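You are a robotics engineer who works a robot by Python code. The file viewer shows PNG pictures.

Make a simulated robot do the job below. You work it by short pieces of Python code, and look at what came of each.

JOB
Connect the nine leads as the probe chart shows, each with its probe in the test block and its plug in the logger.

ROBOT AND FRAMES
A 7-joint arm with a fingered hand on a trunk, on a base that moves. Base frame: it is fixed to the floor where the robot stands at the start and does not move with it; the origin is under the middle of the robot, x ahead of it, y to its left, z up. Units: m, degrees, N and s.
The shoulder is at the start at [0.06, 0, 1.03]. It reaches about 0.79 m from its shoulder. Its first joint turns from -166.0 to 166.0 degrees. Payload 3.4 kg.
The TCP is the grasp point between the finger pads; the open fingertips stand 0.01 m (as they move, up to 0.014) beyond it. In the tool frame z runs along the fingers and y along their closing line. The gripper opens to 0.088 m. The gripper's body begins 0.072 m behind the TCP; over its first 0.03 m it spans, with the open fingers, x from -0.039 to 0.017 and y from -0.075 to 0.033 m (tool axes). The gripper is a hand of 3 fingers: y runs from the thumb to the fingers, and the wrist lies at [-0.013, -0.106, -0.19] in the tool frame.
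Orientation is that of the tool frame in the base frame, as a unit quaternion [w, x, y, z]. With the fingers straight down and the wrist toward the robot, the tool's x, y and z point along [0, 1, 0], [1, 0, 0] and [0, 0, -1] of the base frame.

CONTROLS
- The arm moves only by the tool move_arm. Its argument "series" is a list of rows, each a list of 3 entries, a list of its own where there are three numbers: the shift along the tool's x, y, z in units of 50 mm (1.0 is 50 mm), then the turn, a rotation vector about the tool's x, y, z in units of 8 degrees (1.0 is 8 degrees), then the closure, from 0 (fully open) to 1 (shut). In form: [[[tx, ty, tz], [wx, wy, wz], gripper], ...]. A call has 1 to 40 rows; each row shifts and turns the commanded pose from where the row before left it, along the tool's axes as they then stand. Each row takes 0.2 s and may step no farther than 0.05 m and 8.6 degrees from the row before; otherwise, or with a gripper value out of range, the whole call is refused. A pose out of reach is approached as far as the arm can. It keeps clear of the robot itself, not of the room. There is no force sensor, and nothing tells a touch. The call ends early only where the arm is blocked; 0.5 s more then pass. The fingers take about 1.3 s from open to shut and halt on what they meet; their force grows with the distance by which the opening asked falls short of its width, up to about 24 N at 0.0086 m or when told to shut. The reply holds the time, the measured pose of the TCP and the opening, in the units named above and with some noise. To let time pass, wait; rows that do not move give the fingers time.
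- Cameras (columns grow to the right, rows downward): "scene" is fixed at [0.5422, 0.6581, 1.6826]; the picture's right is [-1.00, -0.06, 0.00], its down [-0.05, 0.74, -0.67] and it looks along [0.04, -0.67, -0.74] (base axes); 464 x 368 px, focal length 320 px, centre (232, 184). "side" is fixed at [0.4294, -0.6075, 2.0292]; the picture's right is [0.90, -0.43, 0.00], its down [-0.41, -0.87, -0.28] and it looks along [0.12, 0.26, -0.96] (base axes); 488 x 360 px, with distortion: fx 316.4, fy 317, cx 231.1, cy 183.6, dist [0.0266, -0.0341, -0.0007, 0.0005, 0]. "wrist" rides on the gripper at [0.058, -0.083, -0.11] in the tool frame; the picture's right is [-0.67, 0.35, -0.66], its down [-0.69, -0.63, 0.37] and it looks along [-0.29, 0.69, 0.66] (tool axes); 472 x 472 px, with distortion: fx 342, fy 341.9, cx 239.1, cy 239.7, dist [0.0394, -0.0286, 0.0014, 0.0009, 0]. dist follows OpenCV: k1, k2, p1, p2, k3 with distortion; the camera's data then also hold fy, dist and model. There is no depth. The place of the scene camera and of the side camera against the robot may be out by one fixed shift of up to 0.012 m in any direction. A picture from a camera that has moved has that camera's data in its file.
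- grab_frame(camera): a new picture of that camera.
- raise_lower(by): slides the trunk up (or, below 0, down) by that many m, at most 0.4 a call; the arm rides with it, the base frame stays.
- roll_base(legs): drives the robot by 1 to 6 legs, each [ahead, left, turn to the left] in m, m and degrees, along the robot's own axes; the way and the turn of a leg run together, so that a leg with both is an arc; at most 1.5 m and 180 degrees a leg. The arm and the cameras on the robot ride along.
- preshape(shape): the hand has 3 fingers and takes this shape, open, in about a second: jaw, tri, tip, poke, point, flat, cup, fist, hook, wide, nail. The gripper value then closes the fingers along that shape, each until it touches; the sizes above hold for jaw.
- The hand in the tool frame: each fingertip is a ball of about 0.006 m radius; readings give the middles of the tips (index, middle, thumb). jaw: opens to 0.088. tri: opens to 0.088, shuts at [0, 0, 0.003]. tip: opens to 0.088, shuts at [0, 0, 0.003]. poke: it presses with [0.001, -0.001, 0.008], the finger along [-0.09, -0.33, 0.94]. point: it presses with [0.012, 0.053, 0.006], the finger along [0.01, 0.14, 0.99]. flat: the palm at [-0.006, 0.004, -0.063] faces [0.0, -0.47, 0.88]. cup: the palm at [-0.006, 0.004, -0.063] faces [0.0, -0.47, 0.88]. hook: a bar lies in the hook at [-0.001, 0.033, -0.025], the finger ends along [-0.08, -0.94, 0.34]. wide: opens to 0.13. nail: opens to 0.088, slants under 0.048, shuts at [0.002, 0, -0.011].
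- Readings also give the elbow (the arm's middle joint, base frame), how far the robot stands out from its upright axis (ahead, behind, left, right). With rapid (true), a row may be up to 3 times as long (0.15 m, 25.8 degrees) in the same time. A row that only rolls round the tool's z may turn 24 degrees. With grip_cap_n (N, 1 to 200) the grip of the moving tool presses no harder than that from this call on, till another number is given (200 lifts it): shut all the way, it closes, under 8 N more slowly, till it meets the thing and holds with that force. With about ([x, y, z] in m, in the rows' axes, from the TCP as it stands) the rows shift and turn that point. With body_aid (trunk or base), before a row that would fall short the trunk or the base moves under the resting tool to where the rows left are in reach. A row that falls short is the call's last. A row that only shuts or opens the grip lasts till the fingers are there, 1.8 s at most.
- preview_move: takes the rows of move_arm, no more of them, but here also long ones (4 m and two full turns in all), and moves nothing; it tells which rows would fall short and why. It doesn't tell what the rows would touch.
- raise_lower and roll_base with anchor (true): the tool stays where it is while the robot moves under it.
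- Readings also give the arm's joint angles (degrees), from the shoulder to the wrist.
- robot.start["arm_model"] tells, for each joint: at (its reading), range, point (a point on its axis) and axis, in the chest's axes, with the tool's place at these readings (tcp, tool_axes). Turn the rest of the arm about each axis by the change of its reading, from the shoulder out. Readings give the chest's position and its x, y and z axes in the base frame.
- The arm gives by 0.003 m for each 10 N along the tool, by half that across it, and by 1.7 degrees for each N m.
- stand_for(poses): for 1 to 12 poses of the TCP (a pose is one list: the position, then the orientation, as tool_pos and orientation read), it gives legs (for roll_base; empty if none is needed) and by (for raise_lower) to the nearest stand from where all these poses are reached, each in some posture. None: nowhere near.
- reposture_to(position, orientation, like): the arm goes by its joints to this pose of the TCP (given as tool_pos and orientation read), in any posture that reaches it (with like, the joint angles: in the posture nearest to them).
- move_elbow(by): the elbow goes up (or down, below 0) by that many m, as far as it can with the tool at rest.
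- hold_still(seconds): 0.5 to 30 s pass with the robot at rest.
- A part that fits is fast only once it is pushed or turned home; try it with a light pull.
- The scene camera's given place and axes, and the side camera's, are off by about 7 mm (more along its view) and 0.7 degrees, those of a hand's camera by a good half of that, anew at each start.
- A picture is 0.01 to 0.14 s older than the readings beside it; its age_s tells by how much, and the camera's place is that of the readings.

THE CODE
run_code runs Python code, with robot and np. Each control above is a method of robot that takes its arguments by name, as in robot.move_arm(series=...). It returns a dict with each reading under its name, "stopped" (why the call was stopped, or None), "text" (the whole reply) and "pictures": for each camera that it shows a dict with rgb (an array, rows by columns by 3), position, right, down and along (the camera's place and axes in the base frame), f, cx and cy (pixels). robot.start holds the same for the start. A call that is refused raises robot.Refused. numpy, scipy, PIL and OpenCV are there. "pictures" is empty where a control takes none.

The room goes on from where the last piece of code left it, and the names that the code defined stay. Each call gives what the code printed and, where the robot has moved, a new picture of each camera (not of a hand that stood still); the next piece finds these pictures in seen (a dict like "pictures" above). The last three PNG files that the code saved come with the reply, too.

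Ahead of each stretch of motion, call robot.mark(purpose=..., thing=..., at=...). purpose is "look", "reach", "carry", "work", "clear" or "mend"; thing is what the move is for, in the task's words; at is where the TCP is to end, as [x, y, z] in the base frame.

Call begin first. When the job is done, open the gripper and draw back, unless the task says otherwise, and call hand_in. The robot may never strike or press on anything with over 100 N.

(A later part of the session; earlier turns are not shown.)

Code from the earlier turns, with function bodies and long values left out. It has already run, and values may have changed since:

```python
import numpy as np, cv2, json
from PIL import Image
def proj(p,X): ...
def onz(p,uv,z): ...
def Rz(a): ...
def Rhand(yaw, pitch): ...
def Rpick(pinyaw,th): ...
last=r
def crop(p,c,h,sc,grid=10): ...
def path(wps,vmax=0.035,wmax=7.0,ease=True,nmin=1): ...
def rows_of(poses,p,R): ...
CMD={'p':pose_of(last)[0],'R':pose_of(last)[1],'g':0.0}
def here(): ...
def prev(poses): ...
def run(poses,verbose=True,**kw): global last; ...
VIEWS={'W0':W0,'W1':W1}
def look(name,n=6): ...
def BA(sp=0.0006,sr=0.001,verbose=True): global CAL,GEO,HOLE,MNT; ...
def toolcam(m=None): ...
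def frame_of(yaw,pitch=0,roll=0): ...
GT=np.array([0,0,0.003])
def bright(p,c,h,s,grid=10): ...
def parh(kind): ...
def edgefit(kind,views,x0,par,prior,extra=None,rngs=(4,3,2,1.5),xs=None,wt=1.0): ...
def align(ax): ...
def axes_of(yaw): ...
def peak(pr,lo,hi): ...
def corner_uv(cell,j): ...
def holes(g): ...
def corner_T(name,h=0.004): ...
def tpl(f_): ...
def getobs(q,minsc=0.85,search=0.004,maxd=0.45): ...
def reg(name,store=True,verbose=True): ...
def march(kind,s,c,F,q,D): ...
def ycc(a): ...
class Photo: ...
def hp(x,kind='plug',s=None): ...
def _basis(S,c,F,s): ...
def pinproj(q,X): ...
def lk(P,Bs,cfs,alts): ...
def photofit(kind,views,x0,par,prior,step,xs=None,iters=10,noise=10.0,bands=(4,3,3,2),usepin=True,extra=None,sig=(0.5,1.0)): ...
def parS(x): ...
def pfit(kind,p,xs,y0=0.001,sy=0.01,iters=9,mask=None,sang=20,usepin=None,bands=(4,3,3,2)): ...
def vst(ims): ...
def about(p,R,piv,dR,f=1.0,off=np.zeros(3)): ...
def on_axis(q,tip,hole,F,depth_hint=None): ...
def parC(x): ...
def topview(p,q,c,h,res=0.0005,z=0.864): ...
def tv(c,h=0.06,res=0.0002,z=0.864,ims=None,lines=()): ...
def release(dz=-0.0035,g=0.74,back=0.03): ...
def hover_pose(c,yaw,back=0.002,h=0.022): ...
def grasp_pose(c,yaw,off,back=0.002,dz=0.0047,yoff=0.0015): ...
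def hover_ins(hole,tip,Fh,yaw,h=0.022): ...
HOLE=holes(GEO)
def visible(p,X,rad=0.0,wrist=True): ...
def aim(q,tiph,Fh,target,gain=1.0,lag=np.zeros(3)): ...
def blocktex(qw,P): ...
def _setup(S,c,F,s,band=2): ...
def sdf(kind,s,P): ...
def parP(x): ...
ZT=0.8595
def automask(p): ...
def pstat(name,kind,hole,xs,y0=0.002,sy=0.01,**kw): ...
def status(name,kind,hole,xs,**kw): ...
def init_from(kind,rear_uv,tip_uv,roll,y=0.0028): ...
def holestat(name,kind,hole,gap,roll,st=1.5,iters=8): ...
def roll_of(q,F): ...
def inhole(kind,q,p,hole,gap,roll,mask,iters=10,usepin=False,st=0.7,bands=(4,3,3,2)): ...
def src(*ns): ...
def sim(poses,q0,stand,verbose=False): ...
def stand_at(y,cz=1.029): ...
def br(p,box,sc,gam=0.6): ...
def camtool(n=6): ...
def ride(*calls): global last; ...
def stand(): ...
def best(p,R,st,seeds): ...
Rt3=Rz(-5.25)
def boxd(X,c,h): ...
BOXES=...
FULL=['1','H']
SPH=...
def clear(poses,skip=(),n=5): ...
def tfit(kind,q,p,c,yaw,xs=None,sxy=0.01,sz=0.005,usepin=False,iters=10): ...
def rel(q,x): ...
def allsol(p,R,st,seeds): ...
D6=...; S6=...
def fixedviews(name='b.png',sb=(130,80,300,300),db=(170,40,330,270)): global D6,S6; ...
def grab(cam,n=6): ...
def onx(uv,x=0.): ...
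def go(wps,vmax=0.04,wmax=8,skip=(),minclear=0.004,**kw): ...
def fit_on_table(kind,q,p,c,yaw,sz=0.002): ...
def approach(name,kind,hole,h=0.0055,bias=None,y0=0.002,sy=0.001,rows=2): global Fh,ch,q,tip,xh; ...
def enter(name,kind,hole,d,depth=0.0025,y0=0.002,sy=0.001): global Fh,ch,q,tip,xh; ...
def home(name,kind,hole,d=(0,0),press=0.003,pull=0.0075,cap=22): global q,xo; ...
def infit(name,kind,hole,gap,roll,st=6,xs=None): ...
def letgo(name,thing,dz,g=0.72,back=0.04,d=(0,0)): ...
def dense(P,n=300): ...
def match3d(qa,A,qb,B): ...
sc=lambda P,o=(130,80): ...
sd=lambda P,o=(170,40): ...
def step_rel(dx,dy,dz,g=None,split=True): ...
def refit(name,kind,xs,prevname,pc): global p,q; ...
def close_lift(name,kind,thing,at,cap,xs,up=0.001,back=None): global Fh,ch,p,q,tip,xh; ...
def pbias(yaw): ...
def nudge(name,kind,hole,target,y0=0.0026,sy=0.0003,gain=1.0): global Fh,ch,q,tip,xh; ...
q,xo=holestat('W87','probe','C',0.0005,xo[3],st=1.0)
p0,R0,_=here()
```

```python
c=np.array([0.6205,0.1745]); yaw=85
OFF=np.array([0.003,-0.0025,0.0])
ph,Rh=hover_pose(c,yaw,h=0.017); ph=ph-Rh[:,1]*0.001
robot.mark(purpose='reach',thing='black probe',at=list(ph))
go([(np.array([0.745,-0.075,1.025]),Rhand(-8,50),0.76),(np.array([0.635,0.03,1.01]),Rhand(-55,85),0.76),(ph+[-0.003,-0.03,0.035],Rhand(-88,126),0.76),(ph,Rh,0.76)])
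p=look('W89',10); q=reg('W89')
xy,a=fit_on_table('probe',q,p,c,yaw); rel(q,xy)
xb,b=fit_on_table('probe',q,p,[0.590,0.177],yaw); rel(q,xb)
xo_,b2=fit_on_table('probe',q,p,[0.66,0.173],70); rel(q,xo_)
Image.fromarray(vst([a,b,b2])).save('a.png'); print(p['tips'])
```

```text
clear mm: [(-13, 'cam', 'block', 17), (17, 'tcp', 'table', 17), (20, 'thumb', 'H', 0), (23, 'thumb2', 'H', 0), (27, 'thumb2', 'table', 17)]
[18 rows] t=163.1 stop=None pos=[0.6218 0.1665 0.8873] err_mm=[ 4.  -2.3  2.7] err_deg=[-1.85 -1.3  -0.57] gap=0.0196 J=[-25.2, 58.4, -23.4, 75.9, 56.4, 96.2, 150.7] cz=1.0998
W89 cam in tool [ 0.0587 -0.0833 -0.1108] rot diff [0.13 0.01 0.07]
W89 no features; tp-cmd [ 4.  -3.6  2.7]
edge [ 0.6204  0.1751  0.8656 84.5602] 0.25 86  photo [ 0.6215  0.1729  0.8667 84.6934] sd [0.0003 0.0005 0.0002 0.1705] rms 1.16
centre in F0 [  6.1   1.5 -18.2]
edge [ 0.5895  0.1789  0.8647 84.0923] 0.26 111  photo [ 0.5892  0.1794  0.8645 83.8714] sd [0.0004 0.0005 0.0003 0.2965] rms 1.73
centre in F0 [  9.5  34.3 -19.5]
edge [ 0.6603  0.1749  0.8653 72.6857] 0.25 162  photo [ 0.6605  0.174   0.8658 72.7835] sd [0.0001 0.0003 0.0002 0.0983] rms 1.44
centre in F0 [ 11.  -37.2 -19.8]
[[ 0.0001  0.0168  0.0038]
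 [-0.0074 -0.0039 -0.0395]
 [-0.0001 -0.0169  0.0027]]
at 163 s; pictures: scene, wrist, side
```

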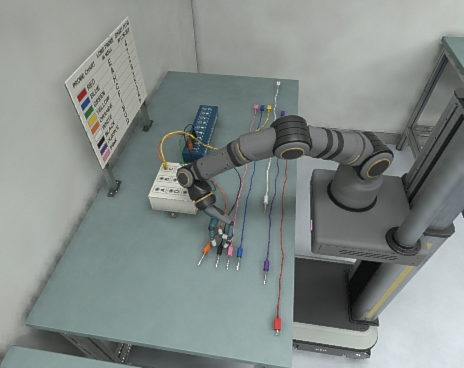

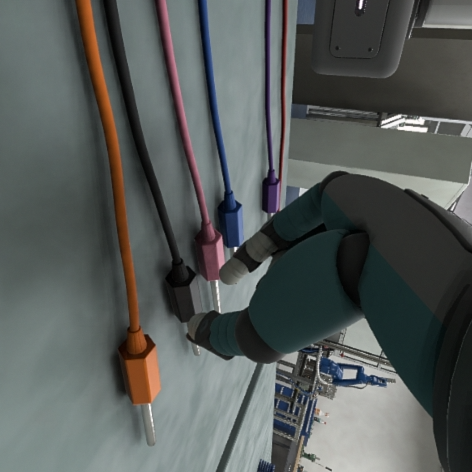

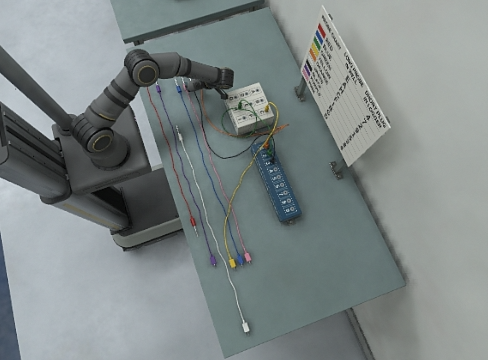

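```python
S6=grab('scene',12); D6=grab('side',12); qc=CAL['W89']; print(qc['position'],BOXES['block'])
cs=[]
def camcorners(q,dims):
    (a0,a1),(b0,b1),(c0,c1)=dims
    return np.array([q['position']+q['right']*a+q['down']*b+q['along']*c for a in(a0,a1) for b in(b0,b1) for c in(c0,c1)])
def showcam(q,S,D,dims=((-.015,.015),(-.015,.015),(-.025,0))):
    o=[]
    for im,k in((S,'S'),(D,'D')):
        ctr=proj(CAL[k],q['position'])[0]; a=bright(im,ctr,24,14,10); x0,y0=int(ctr[0]-24),int(ctr[1]-24)
        P=(proj(CAL[k],camcorners(q,dims))-[x0,y0]+.5)*14
        for i in range(8):
            for j in(1,2,4):
                if not i&j: cv2.line(a,tuple(P[i].astype(int)),tuple(P[i|j].astype(int)),(255,0,255),1)
        cv2.circle(a,tuple(((ctr-[x0,y0]+.5)*14).astype(int)),3,(0,255,255),-1); o.append(a)
    return np.hstack(o)
Image.fromarray(showcam(qc,S6,D6)).save('a.png')
c_,h_=BOXES['block']; K=np.array([c_+Rt3@(h_*[a,b,1]) for a in(-1,1) for b in(-1,1)]); print(K)
for n in('W45','W44'):
    a=bright(VIEWS[n],(236,236),235,2,0)
    for u in proj(CAL[n],K): cv2.circle(a,tuple((u*2).astype(int)),4,(255,0,255),1)
    cs.append(a)
Image.fromarray(np.hstack(cs)).save('b.png')
```

```text
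[0.6971 0.0341 0.9369] (array([ 0.7789, -0.0448,  0.8939]), array([0.082 , 0.082 , 0.0344]))
[[ 0.6898 -0.119   0.9283]
 [ 0.7048  0.0443  0.9283]
 [ 0.8531 -0.134   0.9283]
 [ 0.8681  0.0293  0.9283]]
at 163 s; pictures: a.png, b.png
```

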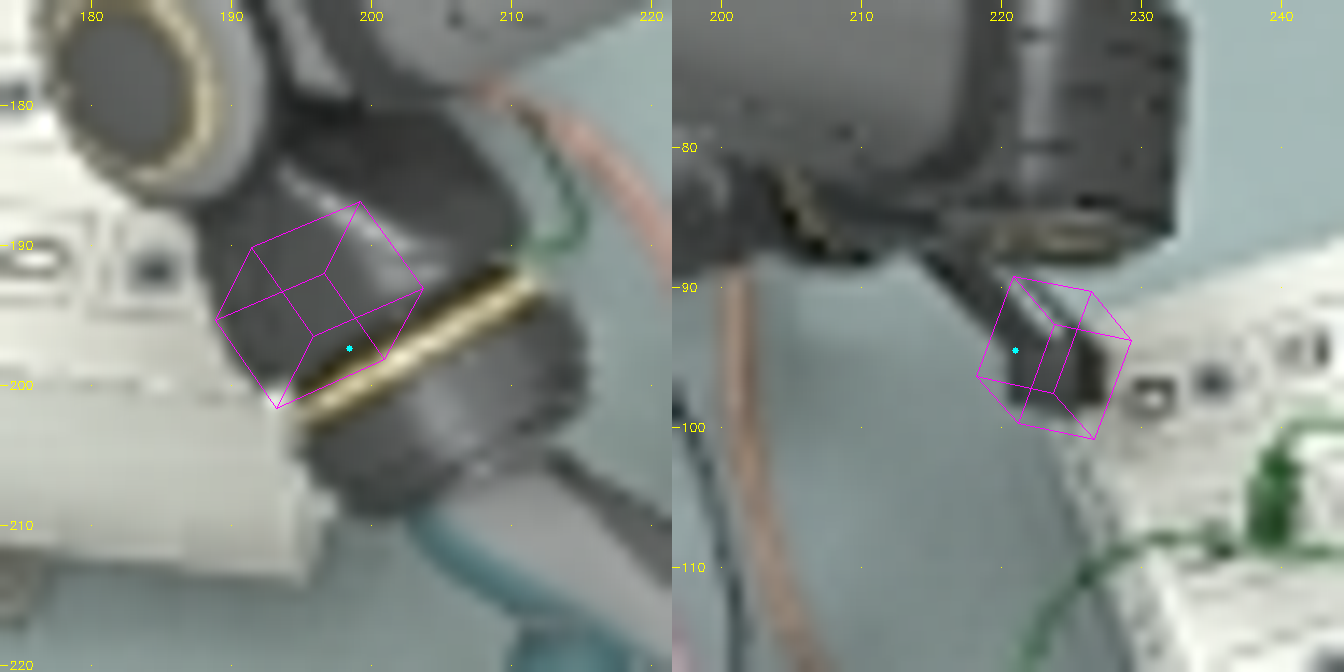

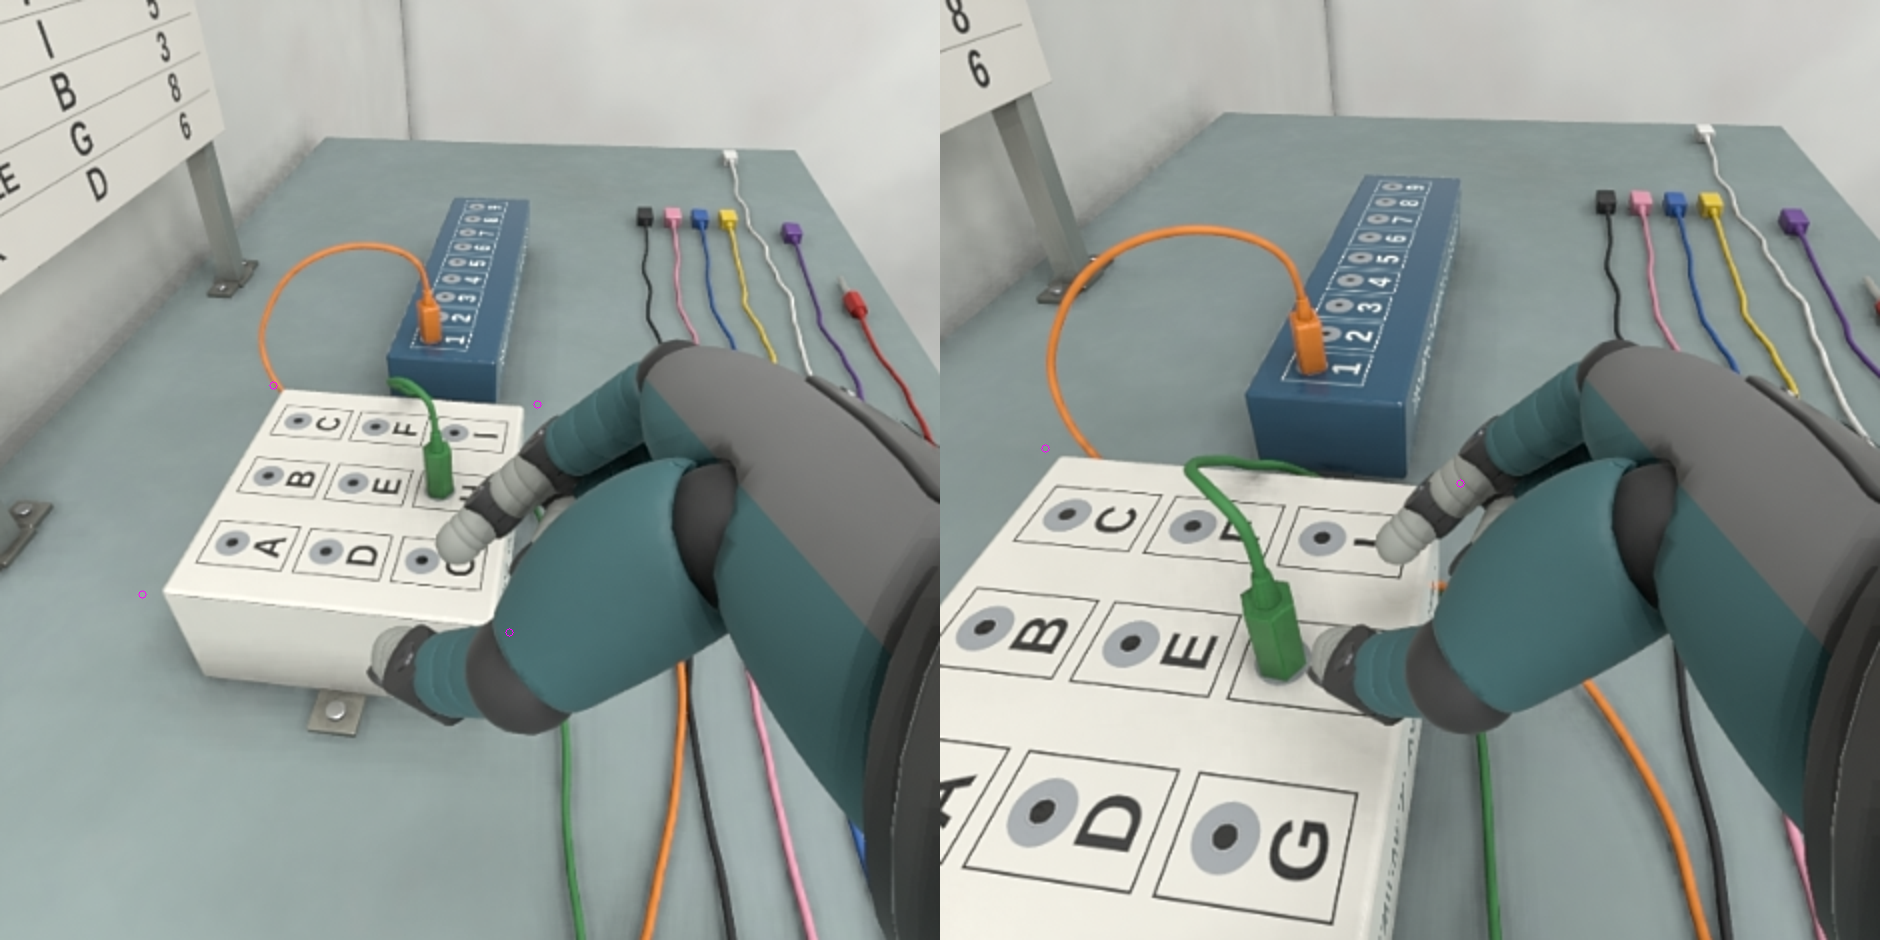

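```python
Kc=onz(CAL['W45'],[(82.5,296),(141.5,195),(261.5,203.5)],0.9283); print(Kc,(Kc-HOLE['E'])@Rt3)
qt=toolcam(); SPH['cam']=(qt['position']-0.011*qt['along'],0.017)
fl=np.array([-0.009,-0.072,-0.125])
SPH['arm']=((SPH['cam'][0]+fl)/2+[0.008,0,-0.004],0.010); SPH['flange']=([-0.01,-0.078,-0.14],0.04)
e=(Kc-HOLE['E'])@Rt3; x1_,x0_=(e[0,0]+e[1,0])/2,e[2,0]; y1_,y0_=e[0,1],(e[1,1]+e[2,1])/2
BOXES['block']=(np.r_[(HOLE['E']+Rt3@[(x1_+x0_)/2,(y1_+y0_)/2,0])[:2],(ZT+0.9283)/2],np.array([(x1_-x0_)/2+.001,(y1_-y0_)/2+.001,(0.9283-ZT)/2])); print(BOXES['block'])
def clearance(poses,skip=(),only=None):
    o=[]
    for k,(t,r) in SPH.items():
        if only and k not in only: continue
        X=np.array([p+R@np.array(t) for p,R,g in poses])
        for b,(c_,h) in BOXES.items():
            d=boxd(X,c_,h)-r; o.append((d.min(),k,b,int(d.argmin())))
        for h in FULL:
            if h in skip: continue
            Y=X-HOLE[h]; d=np.hypot(np.maximum(np.hypot(Y[:,0],Y[:,1])-0.009,0),np.maximum(Y[:,2]-0.029,0))-r; o.append((d.min(),k,h,int(d.argmin())))
    o.sort(); return o
def clear(poses,skip=(),n=5,only=None):
    o=clearance(poses,skip,only); print('clear mm:',[(round(a*1000),b,c_,d) for a,b,c_,d in o[:n]]); return o[0][0]
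def go(wps,vmax=0.04,wmax=8,skip=(),minclear=0.006,final=(),**kw):
    ps=path([here()]+wps,vmax=vmax,wmax=wmax); m=clear(ps,skip)
    if final: m=min(m,clear(list(final),skip,only=[k for k in SPH if k!='tcp']))
    if m<minclear: raise RuntimeError('too close')
    t=robot.preview_move(series=rows_of(ps+list(final),CMD['p'],CMD['R'])[:40])['text']
    if 'every row is in reach' not in t: print(t); sim(ps,last['joint angles'],stand(),True); raise RuntimeError('reach')
    return run(ps,**kw)
clear([(qc['tp'],qc['tR'],1)])
for nm,cc,y0 in(('black',[0.621,0.174],85),('orange',[0.6605,0.174],73),('pink',[0.5905,0.177],85)):
    print(nm)
    for dy in(0,-5,-10,-15,-20):
        print('  skew',dy,[round(1000*clearance([(np.r_[cc,ZT+0.005]-frame_of(y0)[:,0]*0.002-Rpick(y0+dy,th)@GT,Rpick(y0+dy,th),1)],only=['cam','arm','flange','wrist'])[0][0]) for th in(45,40,35,30,25,20)])
```

```text
[[ 0.8586  0.0278  0.9283]
 [ 0.846  -0.1293  0.9283]
 [ 0.6984 -0.1163  0.9283]] [[ 0.0647  0.0796  0.    ]
 [ 0.0665 -0.078   0.    ]
 [-0.0817 -0.0785  0.    ]]
(array([ 0.779 , -0.0442,  0.8939]), array([0.0747, 0.0799, 0.0344]))
clear mm: [(-3, 'cam', 'block', 0), (20, 'tcp', 'table', 0), (28, 'arm', 'block', 0), (31, 'thumb2', 'table', 0), (38, 'index', 'table', 0)]
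black
  skew 0 [-11, -11, -8, 2, 14, 26]
  skew -5 [1, 0, 1, 7, 15, 25]
  skew -10 [13, 13, 13, 16, 21, 28]
  skew -15 [27, 26, 25, 26, 30, 34]
  skew -20 [36, 39, 37, 38, 39, 42]
orange
  skew 0 [-20, -21, -10, 1, 11, 21]
  skew -5 [-7, -8, -7, 2, 11, 20]
  skew -10 [7, 5, 5, 8, 15, 22]
  skew -15 [18, 19, 17, 18, 22, 27]
  skew -20 [25, 28, 31, 30, 31, 34]
pink
  skew 0 [19, 19, 20, 24, 30, 39]
  skew -5 [31, 31, 31, 33, 37, 43]
  skew -10 [37, 43, 43, 44, 46, 50]
  skew -15 [37, 48, 55, 55, 57, 59]
  skew -20 [37, 48, 59, 67, 67, 68]
at 163 s; pictures: none, as the robot has not moved
```

```python
p0,R0,_=here(); c=np.array([0.621,0.174])
Rg=Rpick(76,42); G=np.r_[c,ZT+0.006]-frame_of(85)[:,0]*0.002-Rg[:,1]*0.001
pg=G-Rg@GT-OFF; ph=pg+[0,0,0.017]-frame_of(85)[:,0]*0.003
robot.mark(purpose='mend',thing='black probe',at=list(ph))
ps=[(p0+[0,0,0.008],R0,0.76),(p0+[0,0,0.016],R0,0.76),((p0+ph)/2+[0,0,0.016],Rpick(80,43.5),0.76),(ph+[0,0,0.008],Rg,0.76),(ph,Rg,0.76)]
clear(ps[1:]); clear([(pg+OFF,Rg,0.76)]); prev(ps+[(pg,Rg,0.76)])
pc=CMD['p'].copy(); run(ps)
p=look('W90',10); q=reg('W90')
xy,a=fit_on_table('probe',q,p,c,85); rel(q,xy)
xb,b=fit_on_table('probe',q,p,[0.590,0.177],85); rel(q,xb)
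xo_,b2=fit_on_table('probe',q,p,[0.6605,0.174],73); rel(q,xo_)
Image.fromarray(vst([a,b,b2])).save('a.png'); print(p['tips'])
```

```text
clear mm: [(4, 'cam', 'block', 0), (17, 'tcp', 'table', 3), (28, 'thumb2', 'table', 3), (35, 'arm', 'block', 0), (37, 'index', 'table', 3)]
clear mm: [(0, 'tcp', 'table', 0), (9, 'cam', 'block', 0), (11, 'thumb2', 'table', 0), (20, 'index', 'table', 0), (25, 'thumb', 'table', 0)]
every row is in reach
fingertips at the last pose, as now bent (base frame): [[0.606, 0.179, 0.865], [0.62, 0.151, 0.903], [0.638, 0.17, 0.866]]
[5 rows] t=164.7 stop=None pos=[0.6205 0.1702 0.8847] err_mm=[ 2.5  0.9 -0. ] err_deg=[0.33 0.14 0.16] gap=0.0196 J=[-25.2, 56.0, -23.1, 81.2, 60.4, 92.1, 155.1] cz=1.1
W90 cam in tool [ 0.0592 -0.0864 -0.1112] rot diff [0.06 0.15 0.01]
W90 no features; tp-cmd [ 5.1 -1.6  0.4]
edge [ 0.6209  0.1734  0.8658 84.8792] 0.16 82  photo [ 0.6217  0.1713  0.8669 84.9196] sd [0.0003 0.0006 0.0003 0.1826] rms 1.21
centre in F0 [  1.9   2.2 -16. ]
edge [ 0.5903  0.1771  0.8651 84.8608] 0.2 107  photo [ 0.5908  0.1765  0.8655 84.6941] sd [0.0003 0.0005 0.0002 0.1829] rms 1.44
centre in F0 [ -0.4  33.4 -17.6]
edge [ 0.6607  0.1734  0.8656 72.9109] 0.19 137  photo [ 0.6608  0.1723  0.8662 73.1524] sd [0.0001 0.0004 0.0002 0.1059] rms 1.47
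centre in F0 [ 12.1 -35.6 -15.9]
[[ 0.0001  0.0168  0.0038]
 [-0.0074 -0.0039 -0.0395]
 [-0.0001 -0.0169  0.0027]]
at 165 s; pictures: scene, wrist, side, a.png
```

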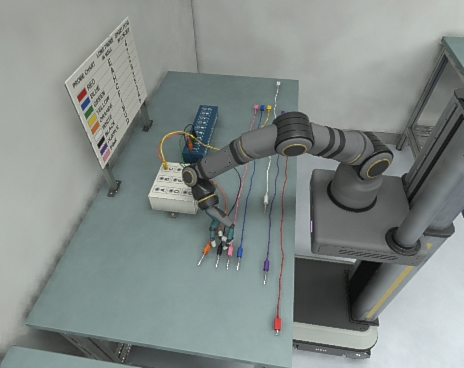

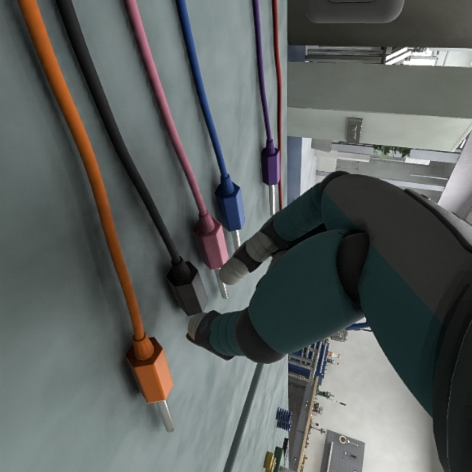

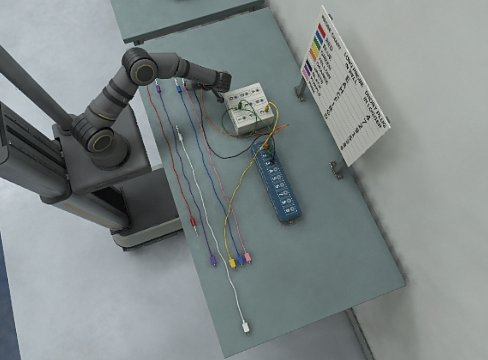

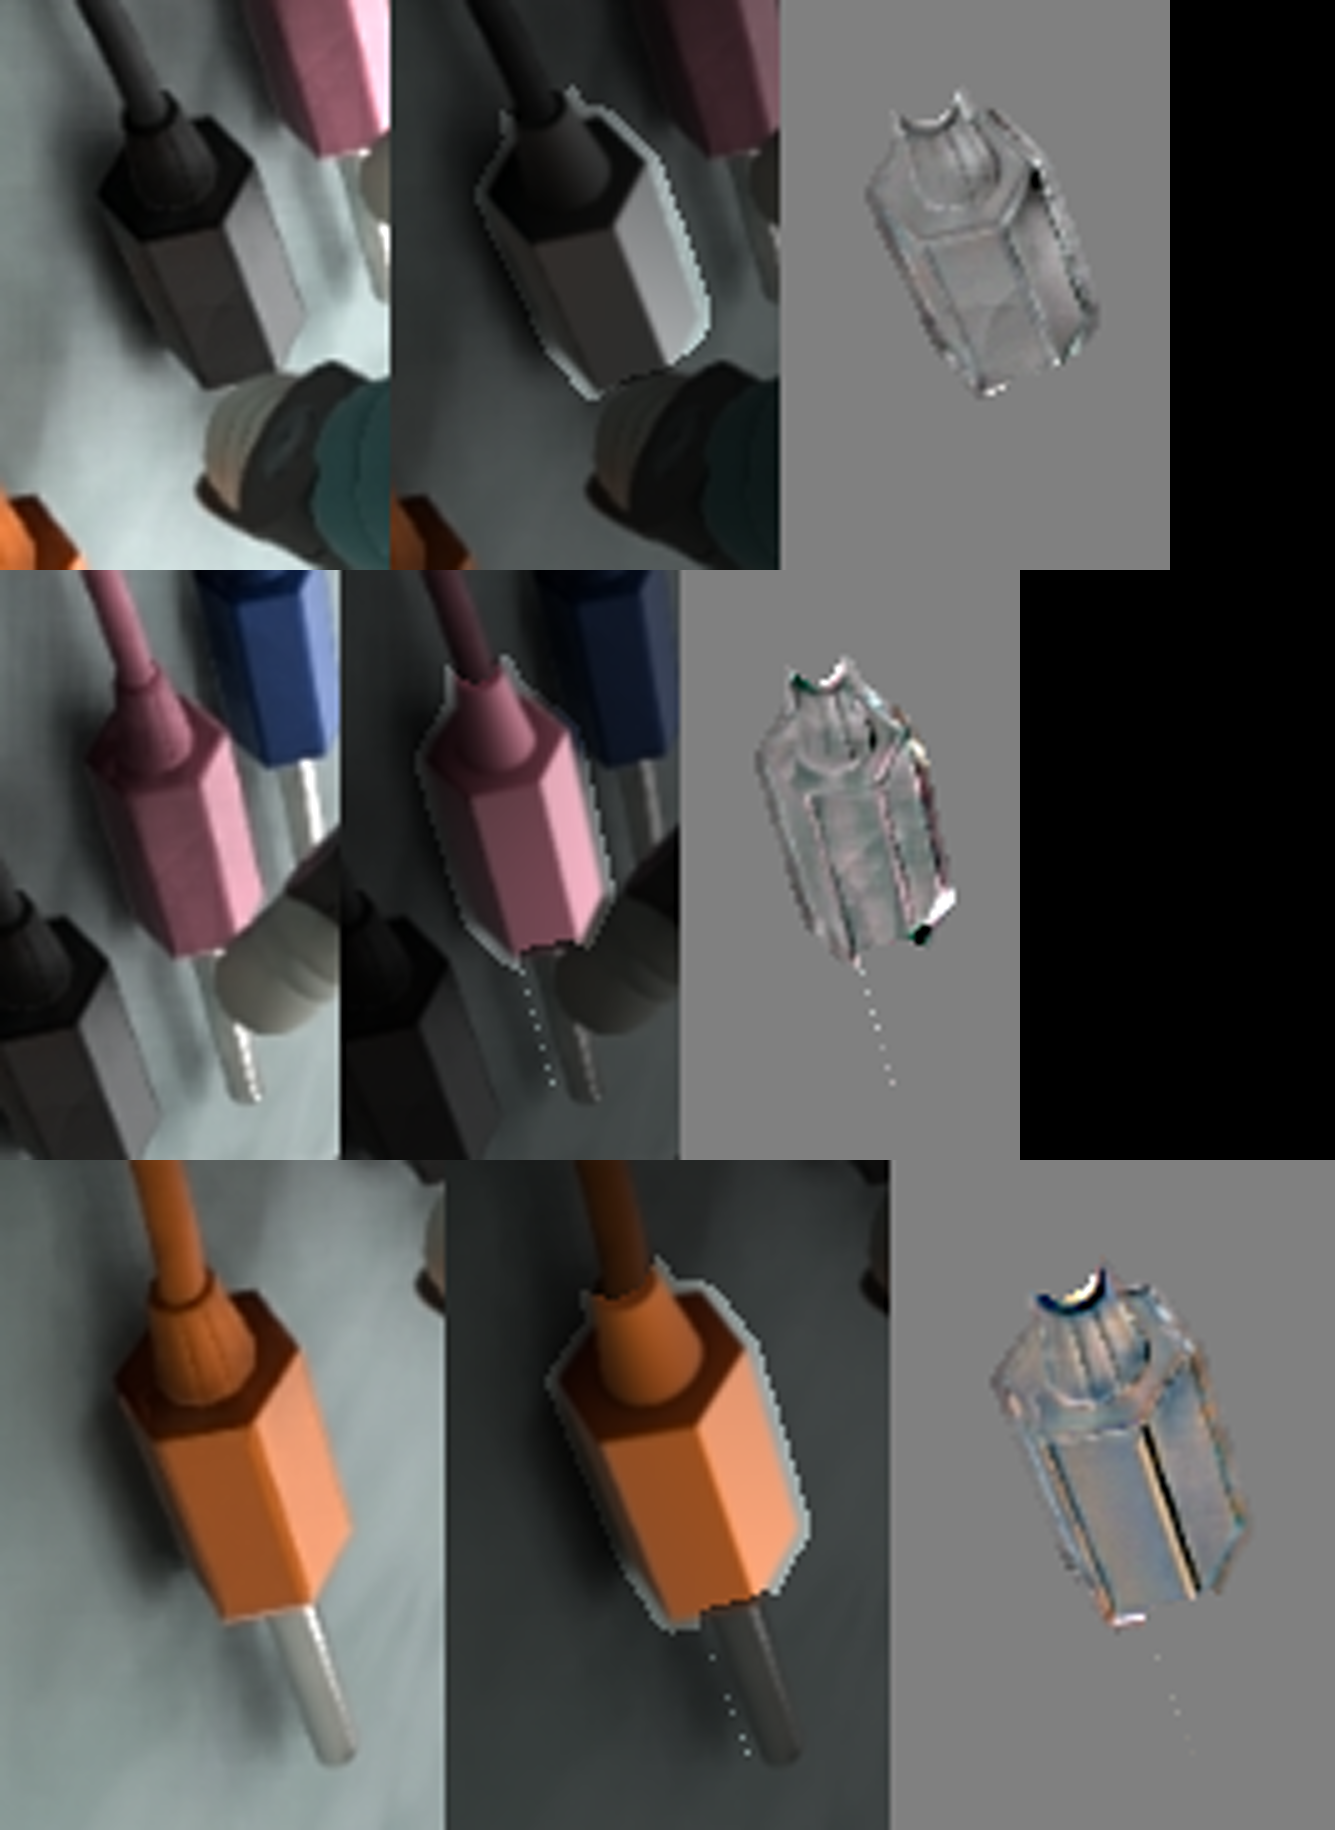

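```python
def lev(q,c):
    y=q['tR'][:,1].copy(); y[2]=0; y/=np.linalg.norm(y); x=np.cross(y,[0,0,1.]); d=c[:3]-(q['tp']+q['tR']@GT)
    return np.array([d@x,d@y,d[2]]),x,y
def onbench(q,x):   # slide the fit half way along the sight line toward the bench height
    d=x[:3]-q['position']; return x[:3]+d*(0.5*(ZT+0.0065-x[2])/d[2])
def descend(q,c,fwd=0.002,lat=0.0,hG=0.0049,split=True):
    r_,x,y=lev(q,c); print('end relative to pinch',(r_*1000).round(1)); p0,R0,g=here()
    d=x*(r_[0]-fwd)+y*(r_[1]-lat); dz=r_[2]-0.0065+hG; print('step',(d*1000).round(1),round(dz*1000,1))
    ps=([(p0+d*0.95+[0,0,dz*0.3],R0,g)] if split else [])+[(p0+d+[0,0,dz],R0,g)]
    if clear(ps,only=[k for k in SPH if k!='tcp'],n=2)<0.003: raise RuntimeError('too close')
    run(ps)
robot.mark(purpose='reach',thing='black probe',at=list(pg))
pc=CMD['p'].copy(); descend(q,onbench(q,xy),lat=0.0013)
xy,xb,xo_=refit('W91','probe',[xy,xb,xo_],'W90',pc)
for x in(xy,xb,xo_): print((lev(q,x)[0]*1000).round(1))
```

```text
end relative to pinch [  1.9   2.9 -16.4]
step [-1.6  0.3  0. ] -18.0
clear mm: [(10, 'thumb2', 'table', 1), (14, 'cam', 'block', 1)]
[2 rows] t=165.7 stop=None pos=[0.6197 0.1711 0.8693] err_mm=[3.2 1.4 2.6] err_deg=[0.33 0.14 0.16] gap=0.0196 J=[-24.8, 58.2, -22.4, 80.6, 60.8, 91.0, 153.9] cz=1.1
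W91 cam in tool [ 0.0601 -0.0846 -0.1117] rot diff [-0.04  0.15  0.06]
 lag change [-1.   0.2  2.5]
photo [ 0.6194  0.173   0.8666 84.9973] sd [0.0005 0.001  0.0004 0.4704] rms 1.2
centre in F0 [ 2.4  2.3 -0.6]
photo [ 0.5893  0.177   0.8658 88.1211] sd [0.0005 0.0009 0.0003 0.4513] rms 1.78
centre in F0 [-0.9 32.4 -1.7]
photo [ 0.6592  0.173   0.8665 72.8167] sd [0.     0.0003 0.0001 0.1014] rms 1.52
centre in F0 [ 11.9 -36.4   0. ]
[ 2.3  2.3 -0.7]
[-1.  32.4 -1.5]
[ 11.9 -36.4  -0.8]
at 166 s; pictures: scene, wrist, side
```

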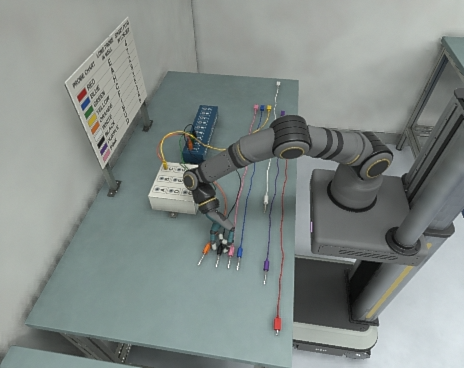

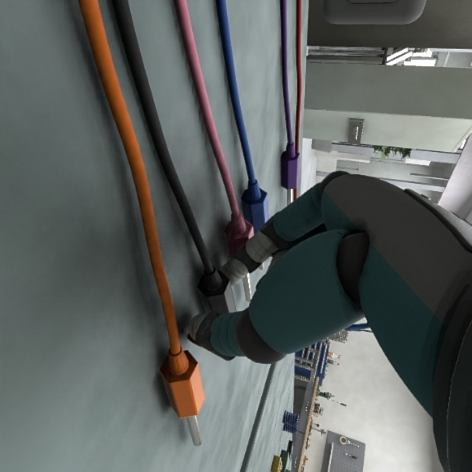

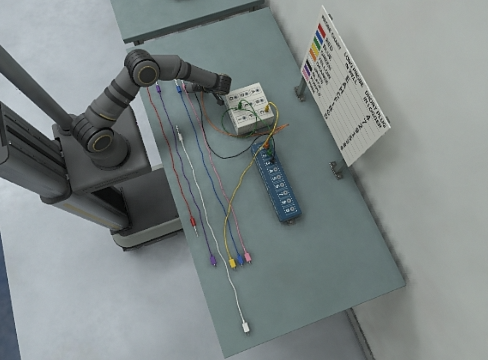

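```python
close_lift('W92','probe','black probe',HOLE['B']+[0,0,0.018],12,[[0.002,0.0025,-0.0005,r_,-3,5] for r_ in(0,20,-20)],up=-0.0005,back=[-0.3,0,0])
```

```text
[2 rows] t=167.0 stop=None pos=[0.6195 0.1711 0.8689] err_mm=[3.  1.4 2.7] err_deg=[0.48 0.26 0.02] gap=0.0159 J=[-24.7, 58.3, -22.4, 80.6, 60.8, 90.9, 153.8] cz=1.1
[3 rows] t=168.2 stop=None pos=[0.6183 0.1697 0.9091] err_mm=[5.4 0.  0.4] err_deg=[0.25 0.08 0.12] gap=0.0133 J=[-25.7, 51.8, -23.3, 83.6, 59.1, 93.0, 156.4] cz=1.1
W92 cam in tool [ 0.0595 -0.084  -0.111 ] rot diff [0.08 0.16 0.07]
mm [ 3.3  2.8 -1. ] deg [13.1 -1.2  6.2] sd [0.5 0.4 0.2] [0.4 0.3 0.3] rms 1.42 tip [56.9  8.5  0.8]
mm [ 3.3  2.  -0.6] deg [15.6 -2.5  4. ] sd [0.4 0.3 0.2] [0.4 0.2 0.2] rms 1.36 tip [57.1  5.4  2.2]
mm [ 1.8  1.9 -0.1] deg [-30.   -4.3   6.4] sd [0.7 0.5 0.3] [0.7 0.2 0.4] rms 1.48 tip [55.3  8.7  2.2]
at 168 s; pictures: scene, wrist, side, a.png
```

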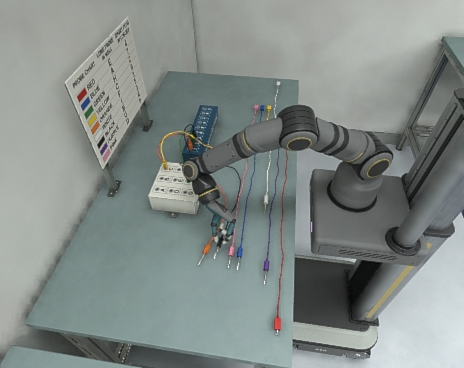

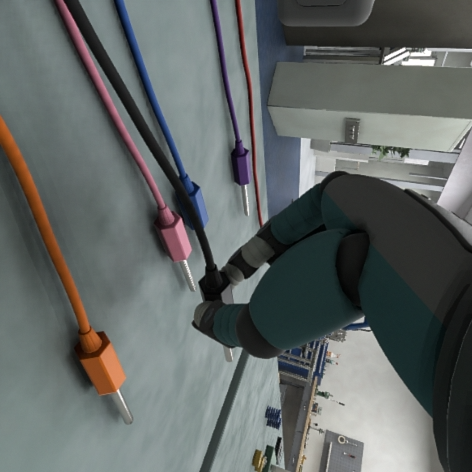

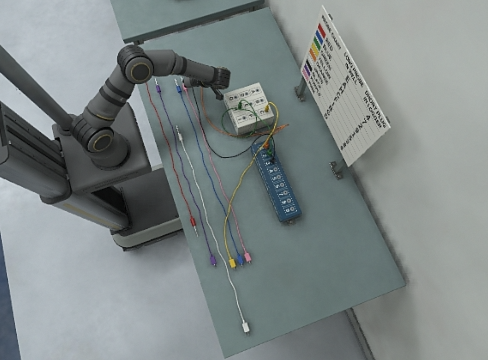

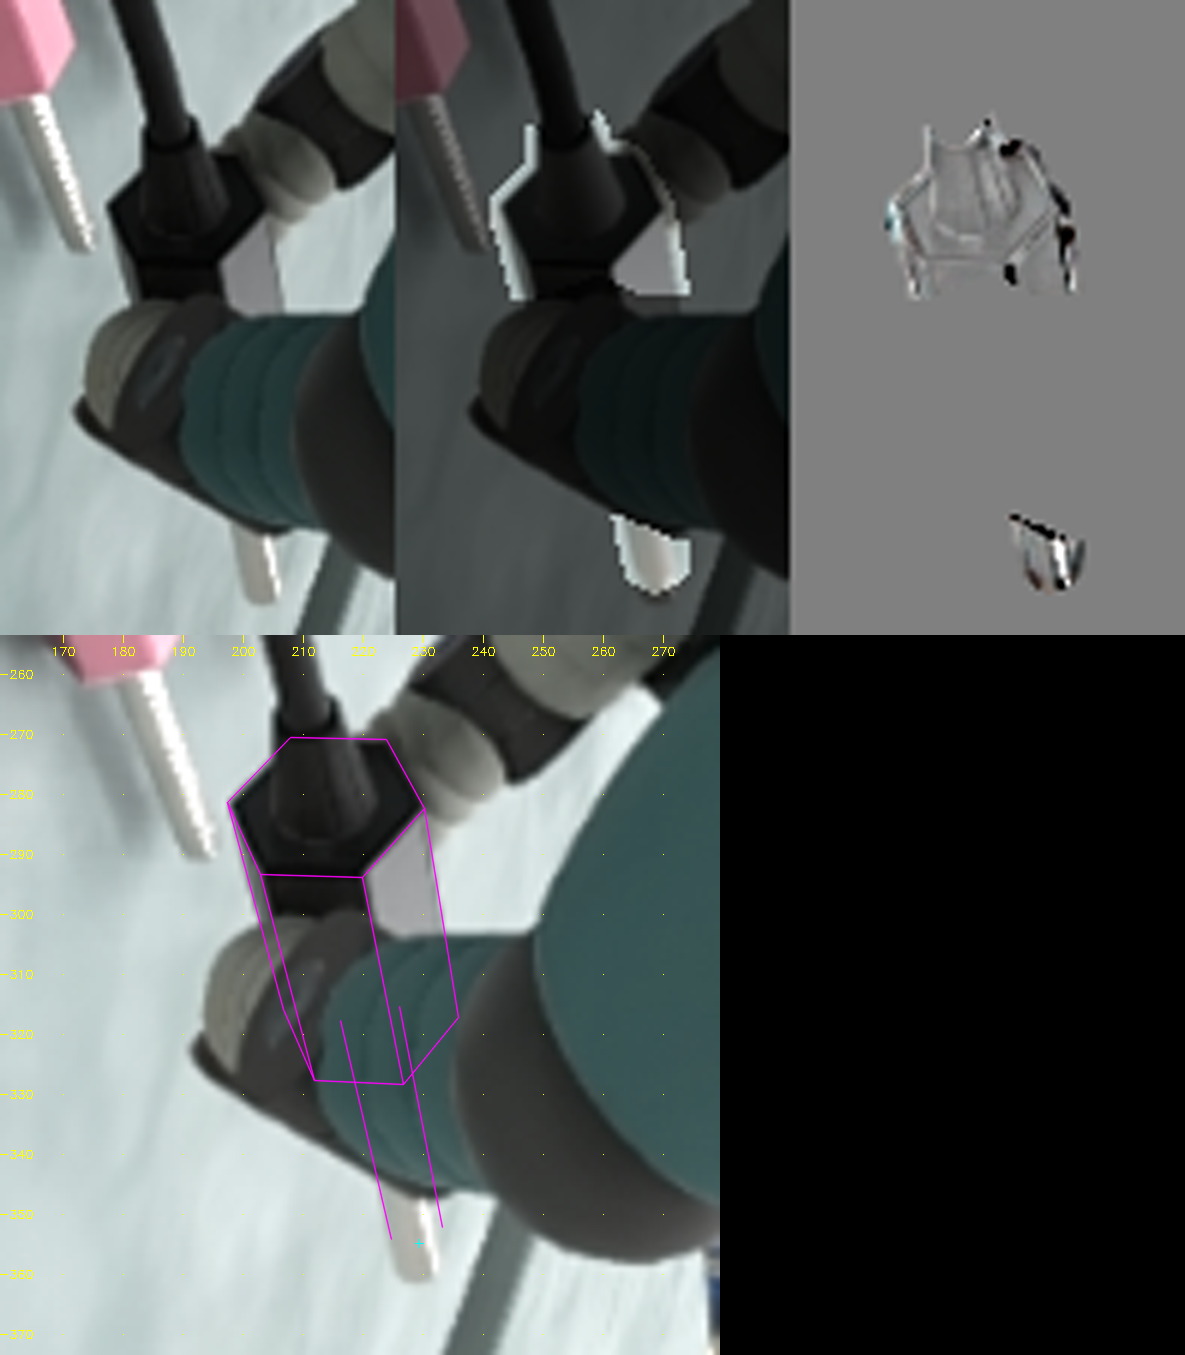

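```python
xs=init_from('probe',(213.5,282),(228.5,359.5),15); print(xs)
xh,ch,Fh,tip,P=pfit('probe',p,xs,y0=0.0026,sy=0.0005)
OFF=np.array([0.004,-0.0015,-0.002])
pi,Ri=hover_ins('B',tip,Fh,12,h=0.022)
pf=pi+[0,0,-0.064]
go([(np.array([0.595,0.07,0.995]),Rhand(-80,92),1),(np.array([0.62,-0.08,1.065]),Rhand(-45,55),1),(np.array([0.73,-0.15,1.105]),Rhand(-12,46),1),(np.array([0.825,-0.115,1.11]),Rhand(5,45),1),(np.array([0.832,-0.055,1.07]),Rhand(11,44),1),(pi,Ri,1)],vmax=0.035,wmax=7.5,final=[(pi+[0,0,-0.03],Ri,1),(pf,Ri,1)])
q,xh,ch,Fh,tip=status('W93','probe','B',xh,y0=0.0026,sy=0.0003)
fixedviews()
```

```text
[ 0.0055  0.0028 -0.0013 15.     -3.779   1.3541]
mm [ 3.8  1.8 -0.5] deg [15.6 -4.3  1.9] sd [0.4 0.3 0.1] [0.5 0.1 0.1] rms 1.4 tip [57.5  3.   3.8]
clear mm: [(42, 'cam', 'block', 0), (48, 'tcp', 'table', 0), (60, 'thumb2', 'table', 0), (61, 'tcp', 'C', 25), (65, 'mid', 'C', 25)]
clear mm: [(7, 'index', 'C', 1), (14, 'palm', 'H', 1), (18, 'mid', 'C', 1), (21, 'thumb2', 'block', 1), (24, 'mid', 'block', 1)]
[26 rows] t=174.0 stop=None pos=[ 0.8303 -0.0468  1.0123] err_mm=[4.8 0.5 0.4] err_deg=[-0.02  0.07 -0.07] gap=0.012 J=[-46.8, 46.4, -51.6, 94.5, -31.6, 8.3, 141.4] cz=1.0998
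W93 cam in tool [ 0.0581 -0.0811 -0.1095] rot diff [-0.02  0.19  0.13]
 tp-cmd [ 6.7 -0.8  0.9]
mm [ 4.9  2.7 -1.8] deg [26.9 -7.  -1.5] sd [0.4 0.3 0.1] [0.5 0.3 0.3] rms 1.15 tip [58.4 -0.2  4.2]
  W93 tip-hole [ 1.5  3.8 24. ] axis [-0.05   0.068 -0.996] sight line meets top at [10.9 -5.5] thumb (array([-3, -3]), 0.95)
at 174 s; pictures: scene, wrist, side, a.png, b.png
```

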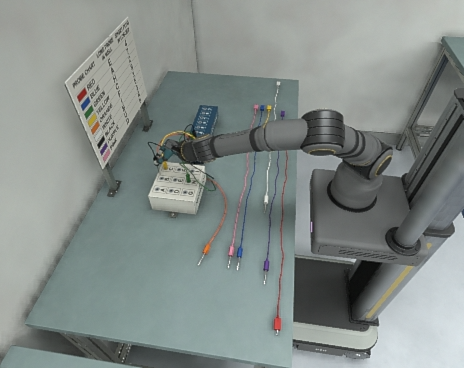

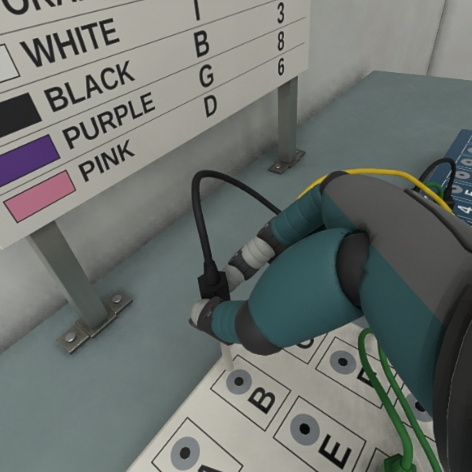

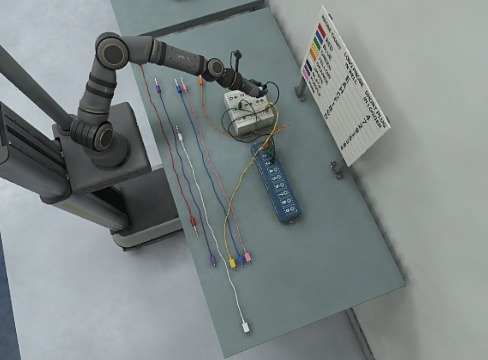

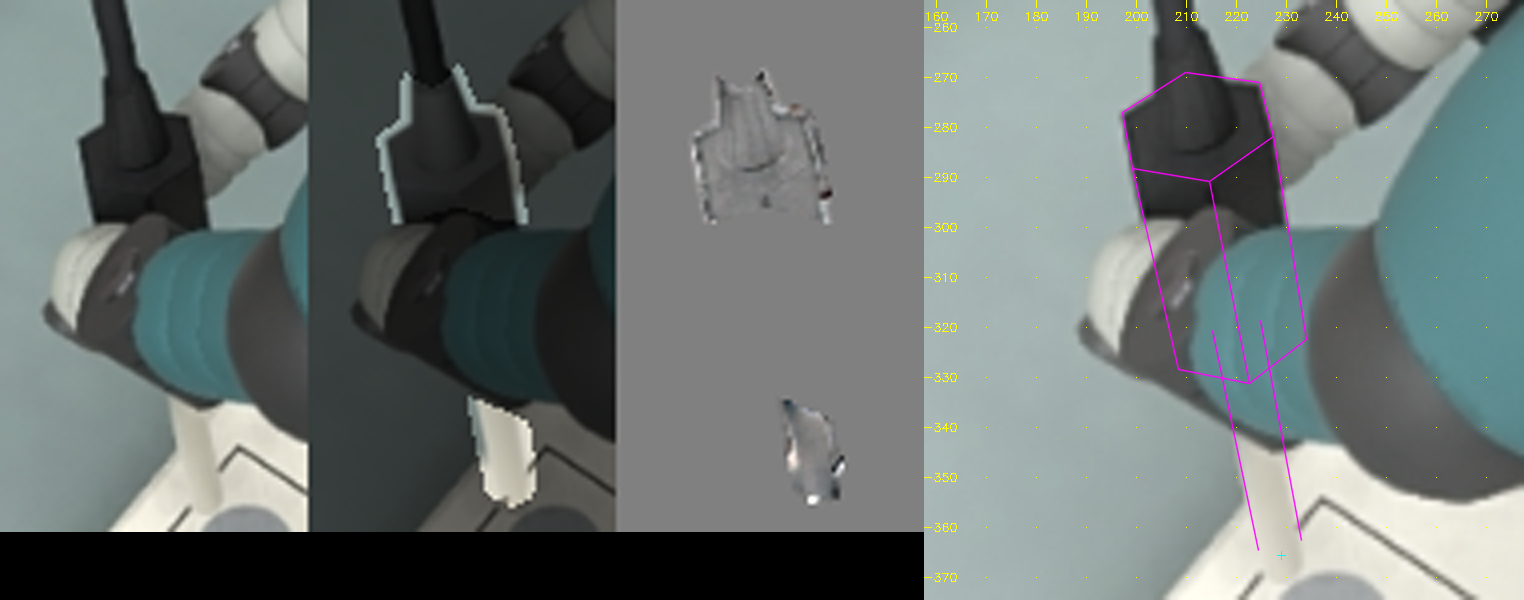

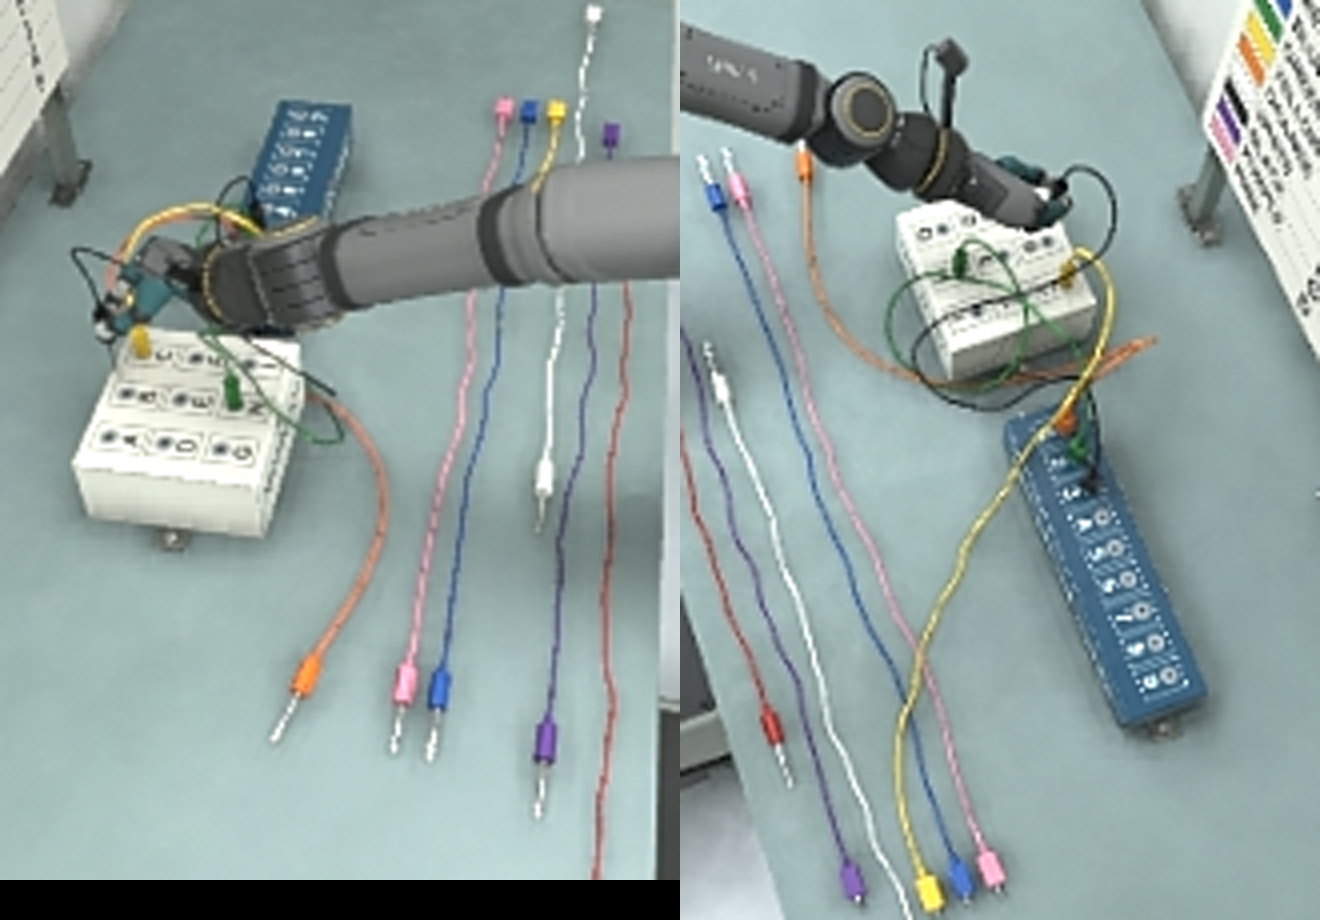

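```python
def zoomtip(name,F_tip=None,ctr=(226,358),h=22,s=14):
    p=VIEWS[name]; x0,y0=int(ctr[0]-h),int(ctr[1]-h); b=p['f32'][y0:y0+2*h,x0:x0+2*h]; lo,hi=np.percentile(b,25),np.percentile(b,99.5)
    pp=dict(p); pp['rgb']=np.clip((p['f32']-lo)/(hi-lo)*230+20,0,255).astype(np.uint8); a=crop(pp,ctr,h,s,5)
    if F_tip is not None:
        F,t=F_tip; an=np.linspace(0,2*np.pi,40); U=proj(toolcam(),t+0.0025*(np.outer(np.cos(an),F[:,1])+np.outer(np.sin(an),F[:,2])))
        for u in U: cv2.circle(a,tuple(((u-[x0,y0]+.5)*s).astype(int)),1,(255,0,255),-1)
    return a
xs=init_from('probe',(212.5,280),(229.8,368.5),27); print(xs)
xh,ch,Fh,tip,P=pstat('W93','probe','B',xs,0.0026,0.0003)
Image.fromarray(np.hstack([zoomtip('W93',(Fh,tip)),zoomtip('W92')])).save('a.png')
```

```text
[ 0.0058  0.0028 -0.0016 27.     -8.0806 -2.588 ]
mm [ 5.3  2.6 -1.7] deg [27.6 -8.9 -3.3] sd [0.3 0.3 0.1] [0.6 0.2 0.2] rms 1.17 tip [58.5 -2.3  5.6]
  W93 tip-hole [-0.3  5.6 23.9] axis [-0.082  0.1   -0.992] sight line meets top at [ 8.8 -3.4] thumb (array([-3, -3]), 0.95)
at 174 s; pictures: a.png
```

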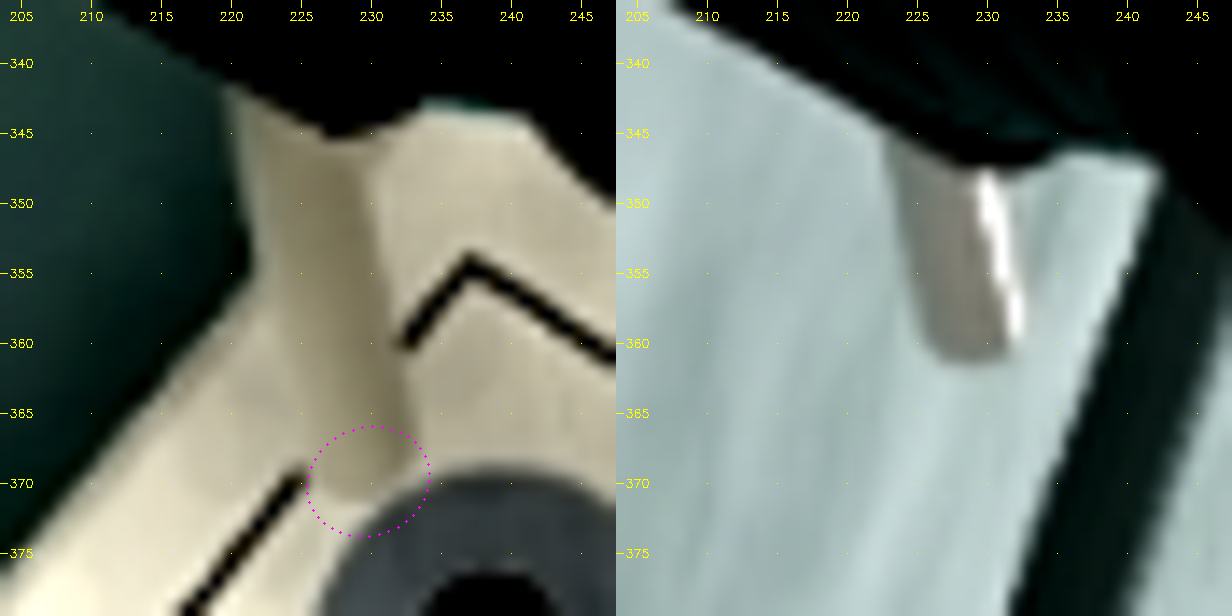

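```python
def aimy(q,tiph,Fh,target,dyaw=0):
    dR=Rz(dyaw)@align(q['tR']@Fh[:,0]); pa=target-dR@q['tR']@tiph
    return CMD['p']+(pa-q['tp']), dR@CMD['R']
for dy in(4,0,-4,-8,-12,-20):
    pa,Ra=aimy(q,tip,Fh,HOLE['B']+[0,0,-0.042],dy); print(dy,end=' '); clear([(pa+q['tp']-CMD['p'],Ra,1)],n=4)
```

```text
4 clear mm: [(5, 'palm', 'H', 0), (7, 'index', 'C', 0), (11, 'tcp', 'block', 0), (15, 'mid', 'C', 0)]
0 clear mm: [(5, 'palm', 'H', 0), (9, 'index', 'C', 0), (11, 'tcp', 'block', 0), (17, 'thumb2', 'block', 0)]
-4 clear mm: [(6, 'palm', 'H', 0), (11, 'tcp', 'block', 0), (11, 'index', 'C', 0), (17, 'thumb2', 'block', 0)]
-8 clear mm: [(8, 'palm', 'H', 0), (11, 'tcp', 'block', 0), (13, 'index', 'C', 0), (17, 'thumb2', 'block', 0)]
-12 clear mm: [(11, 'tcp', 'block', 0), (11, 'palm', 'H', 0), (15, 'index', 'C', 0), (17, 'thumb2', 'block', 0)]
-20 clear mm: [(11, 'tcp', 'block', 0), (15, 'palm2', 'H', 0), (17, 'thumb2', 'block', 0), (19, 'palm', 'H', 0)]
at 174 s; pictures: none, as the robot has not moved
```

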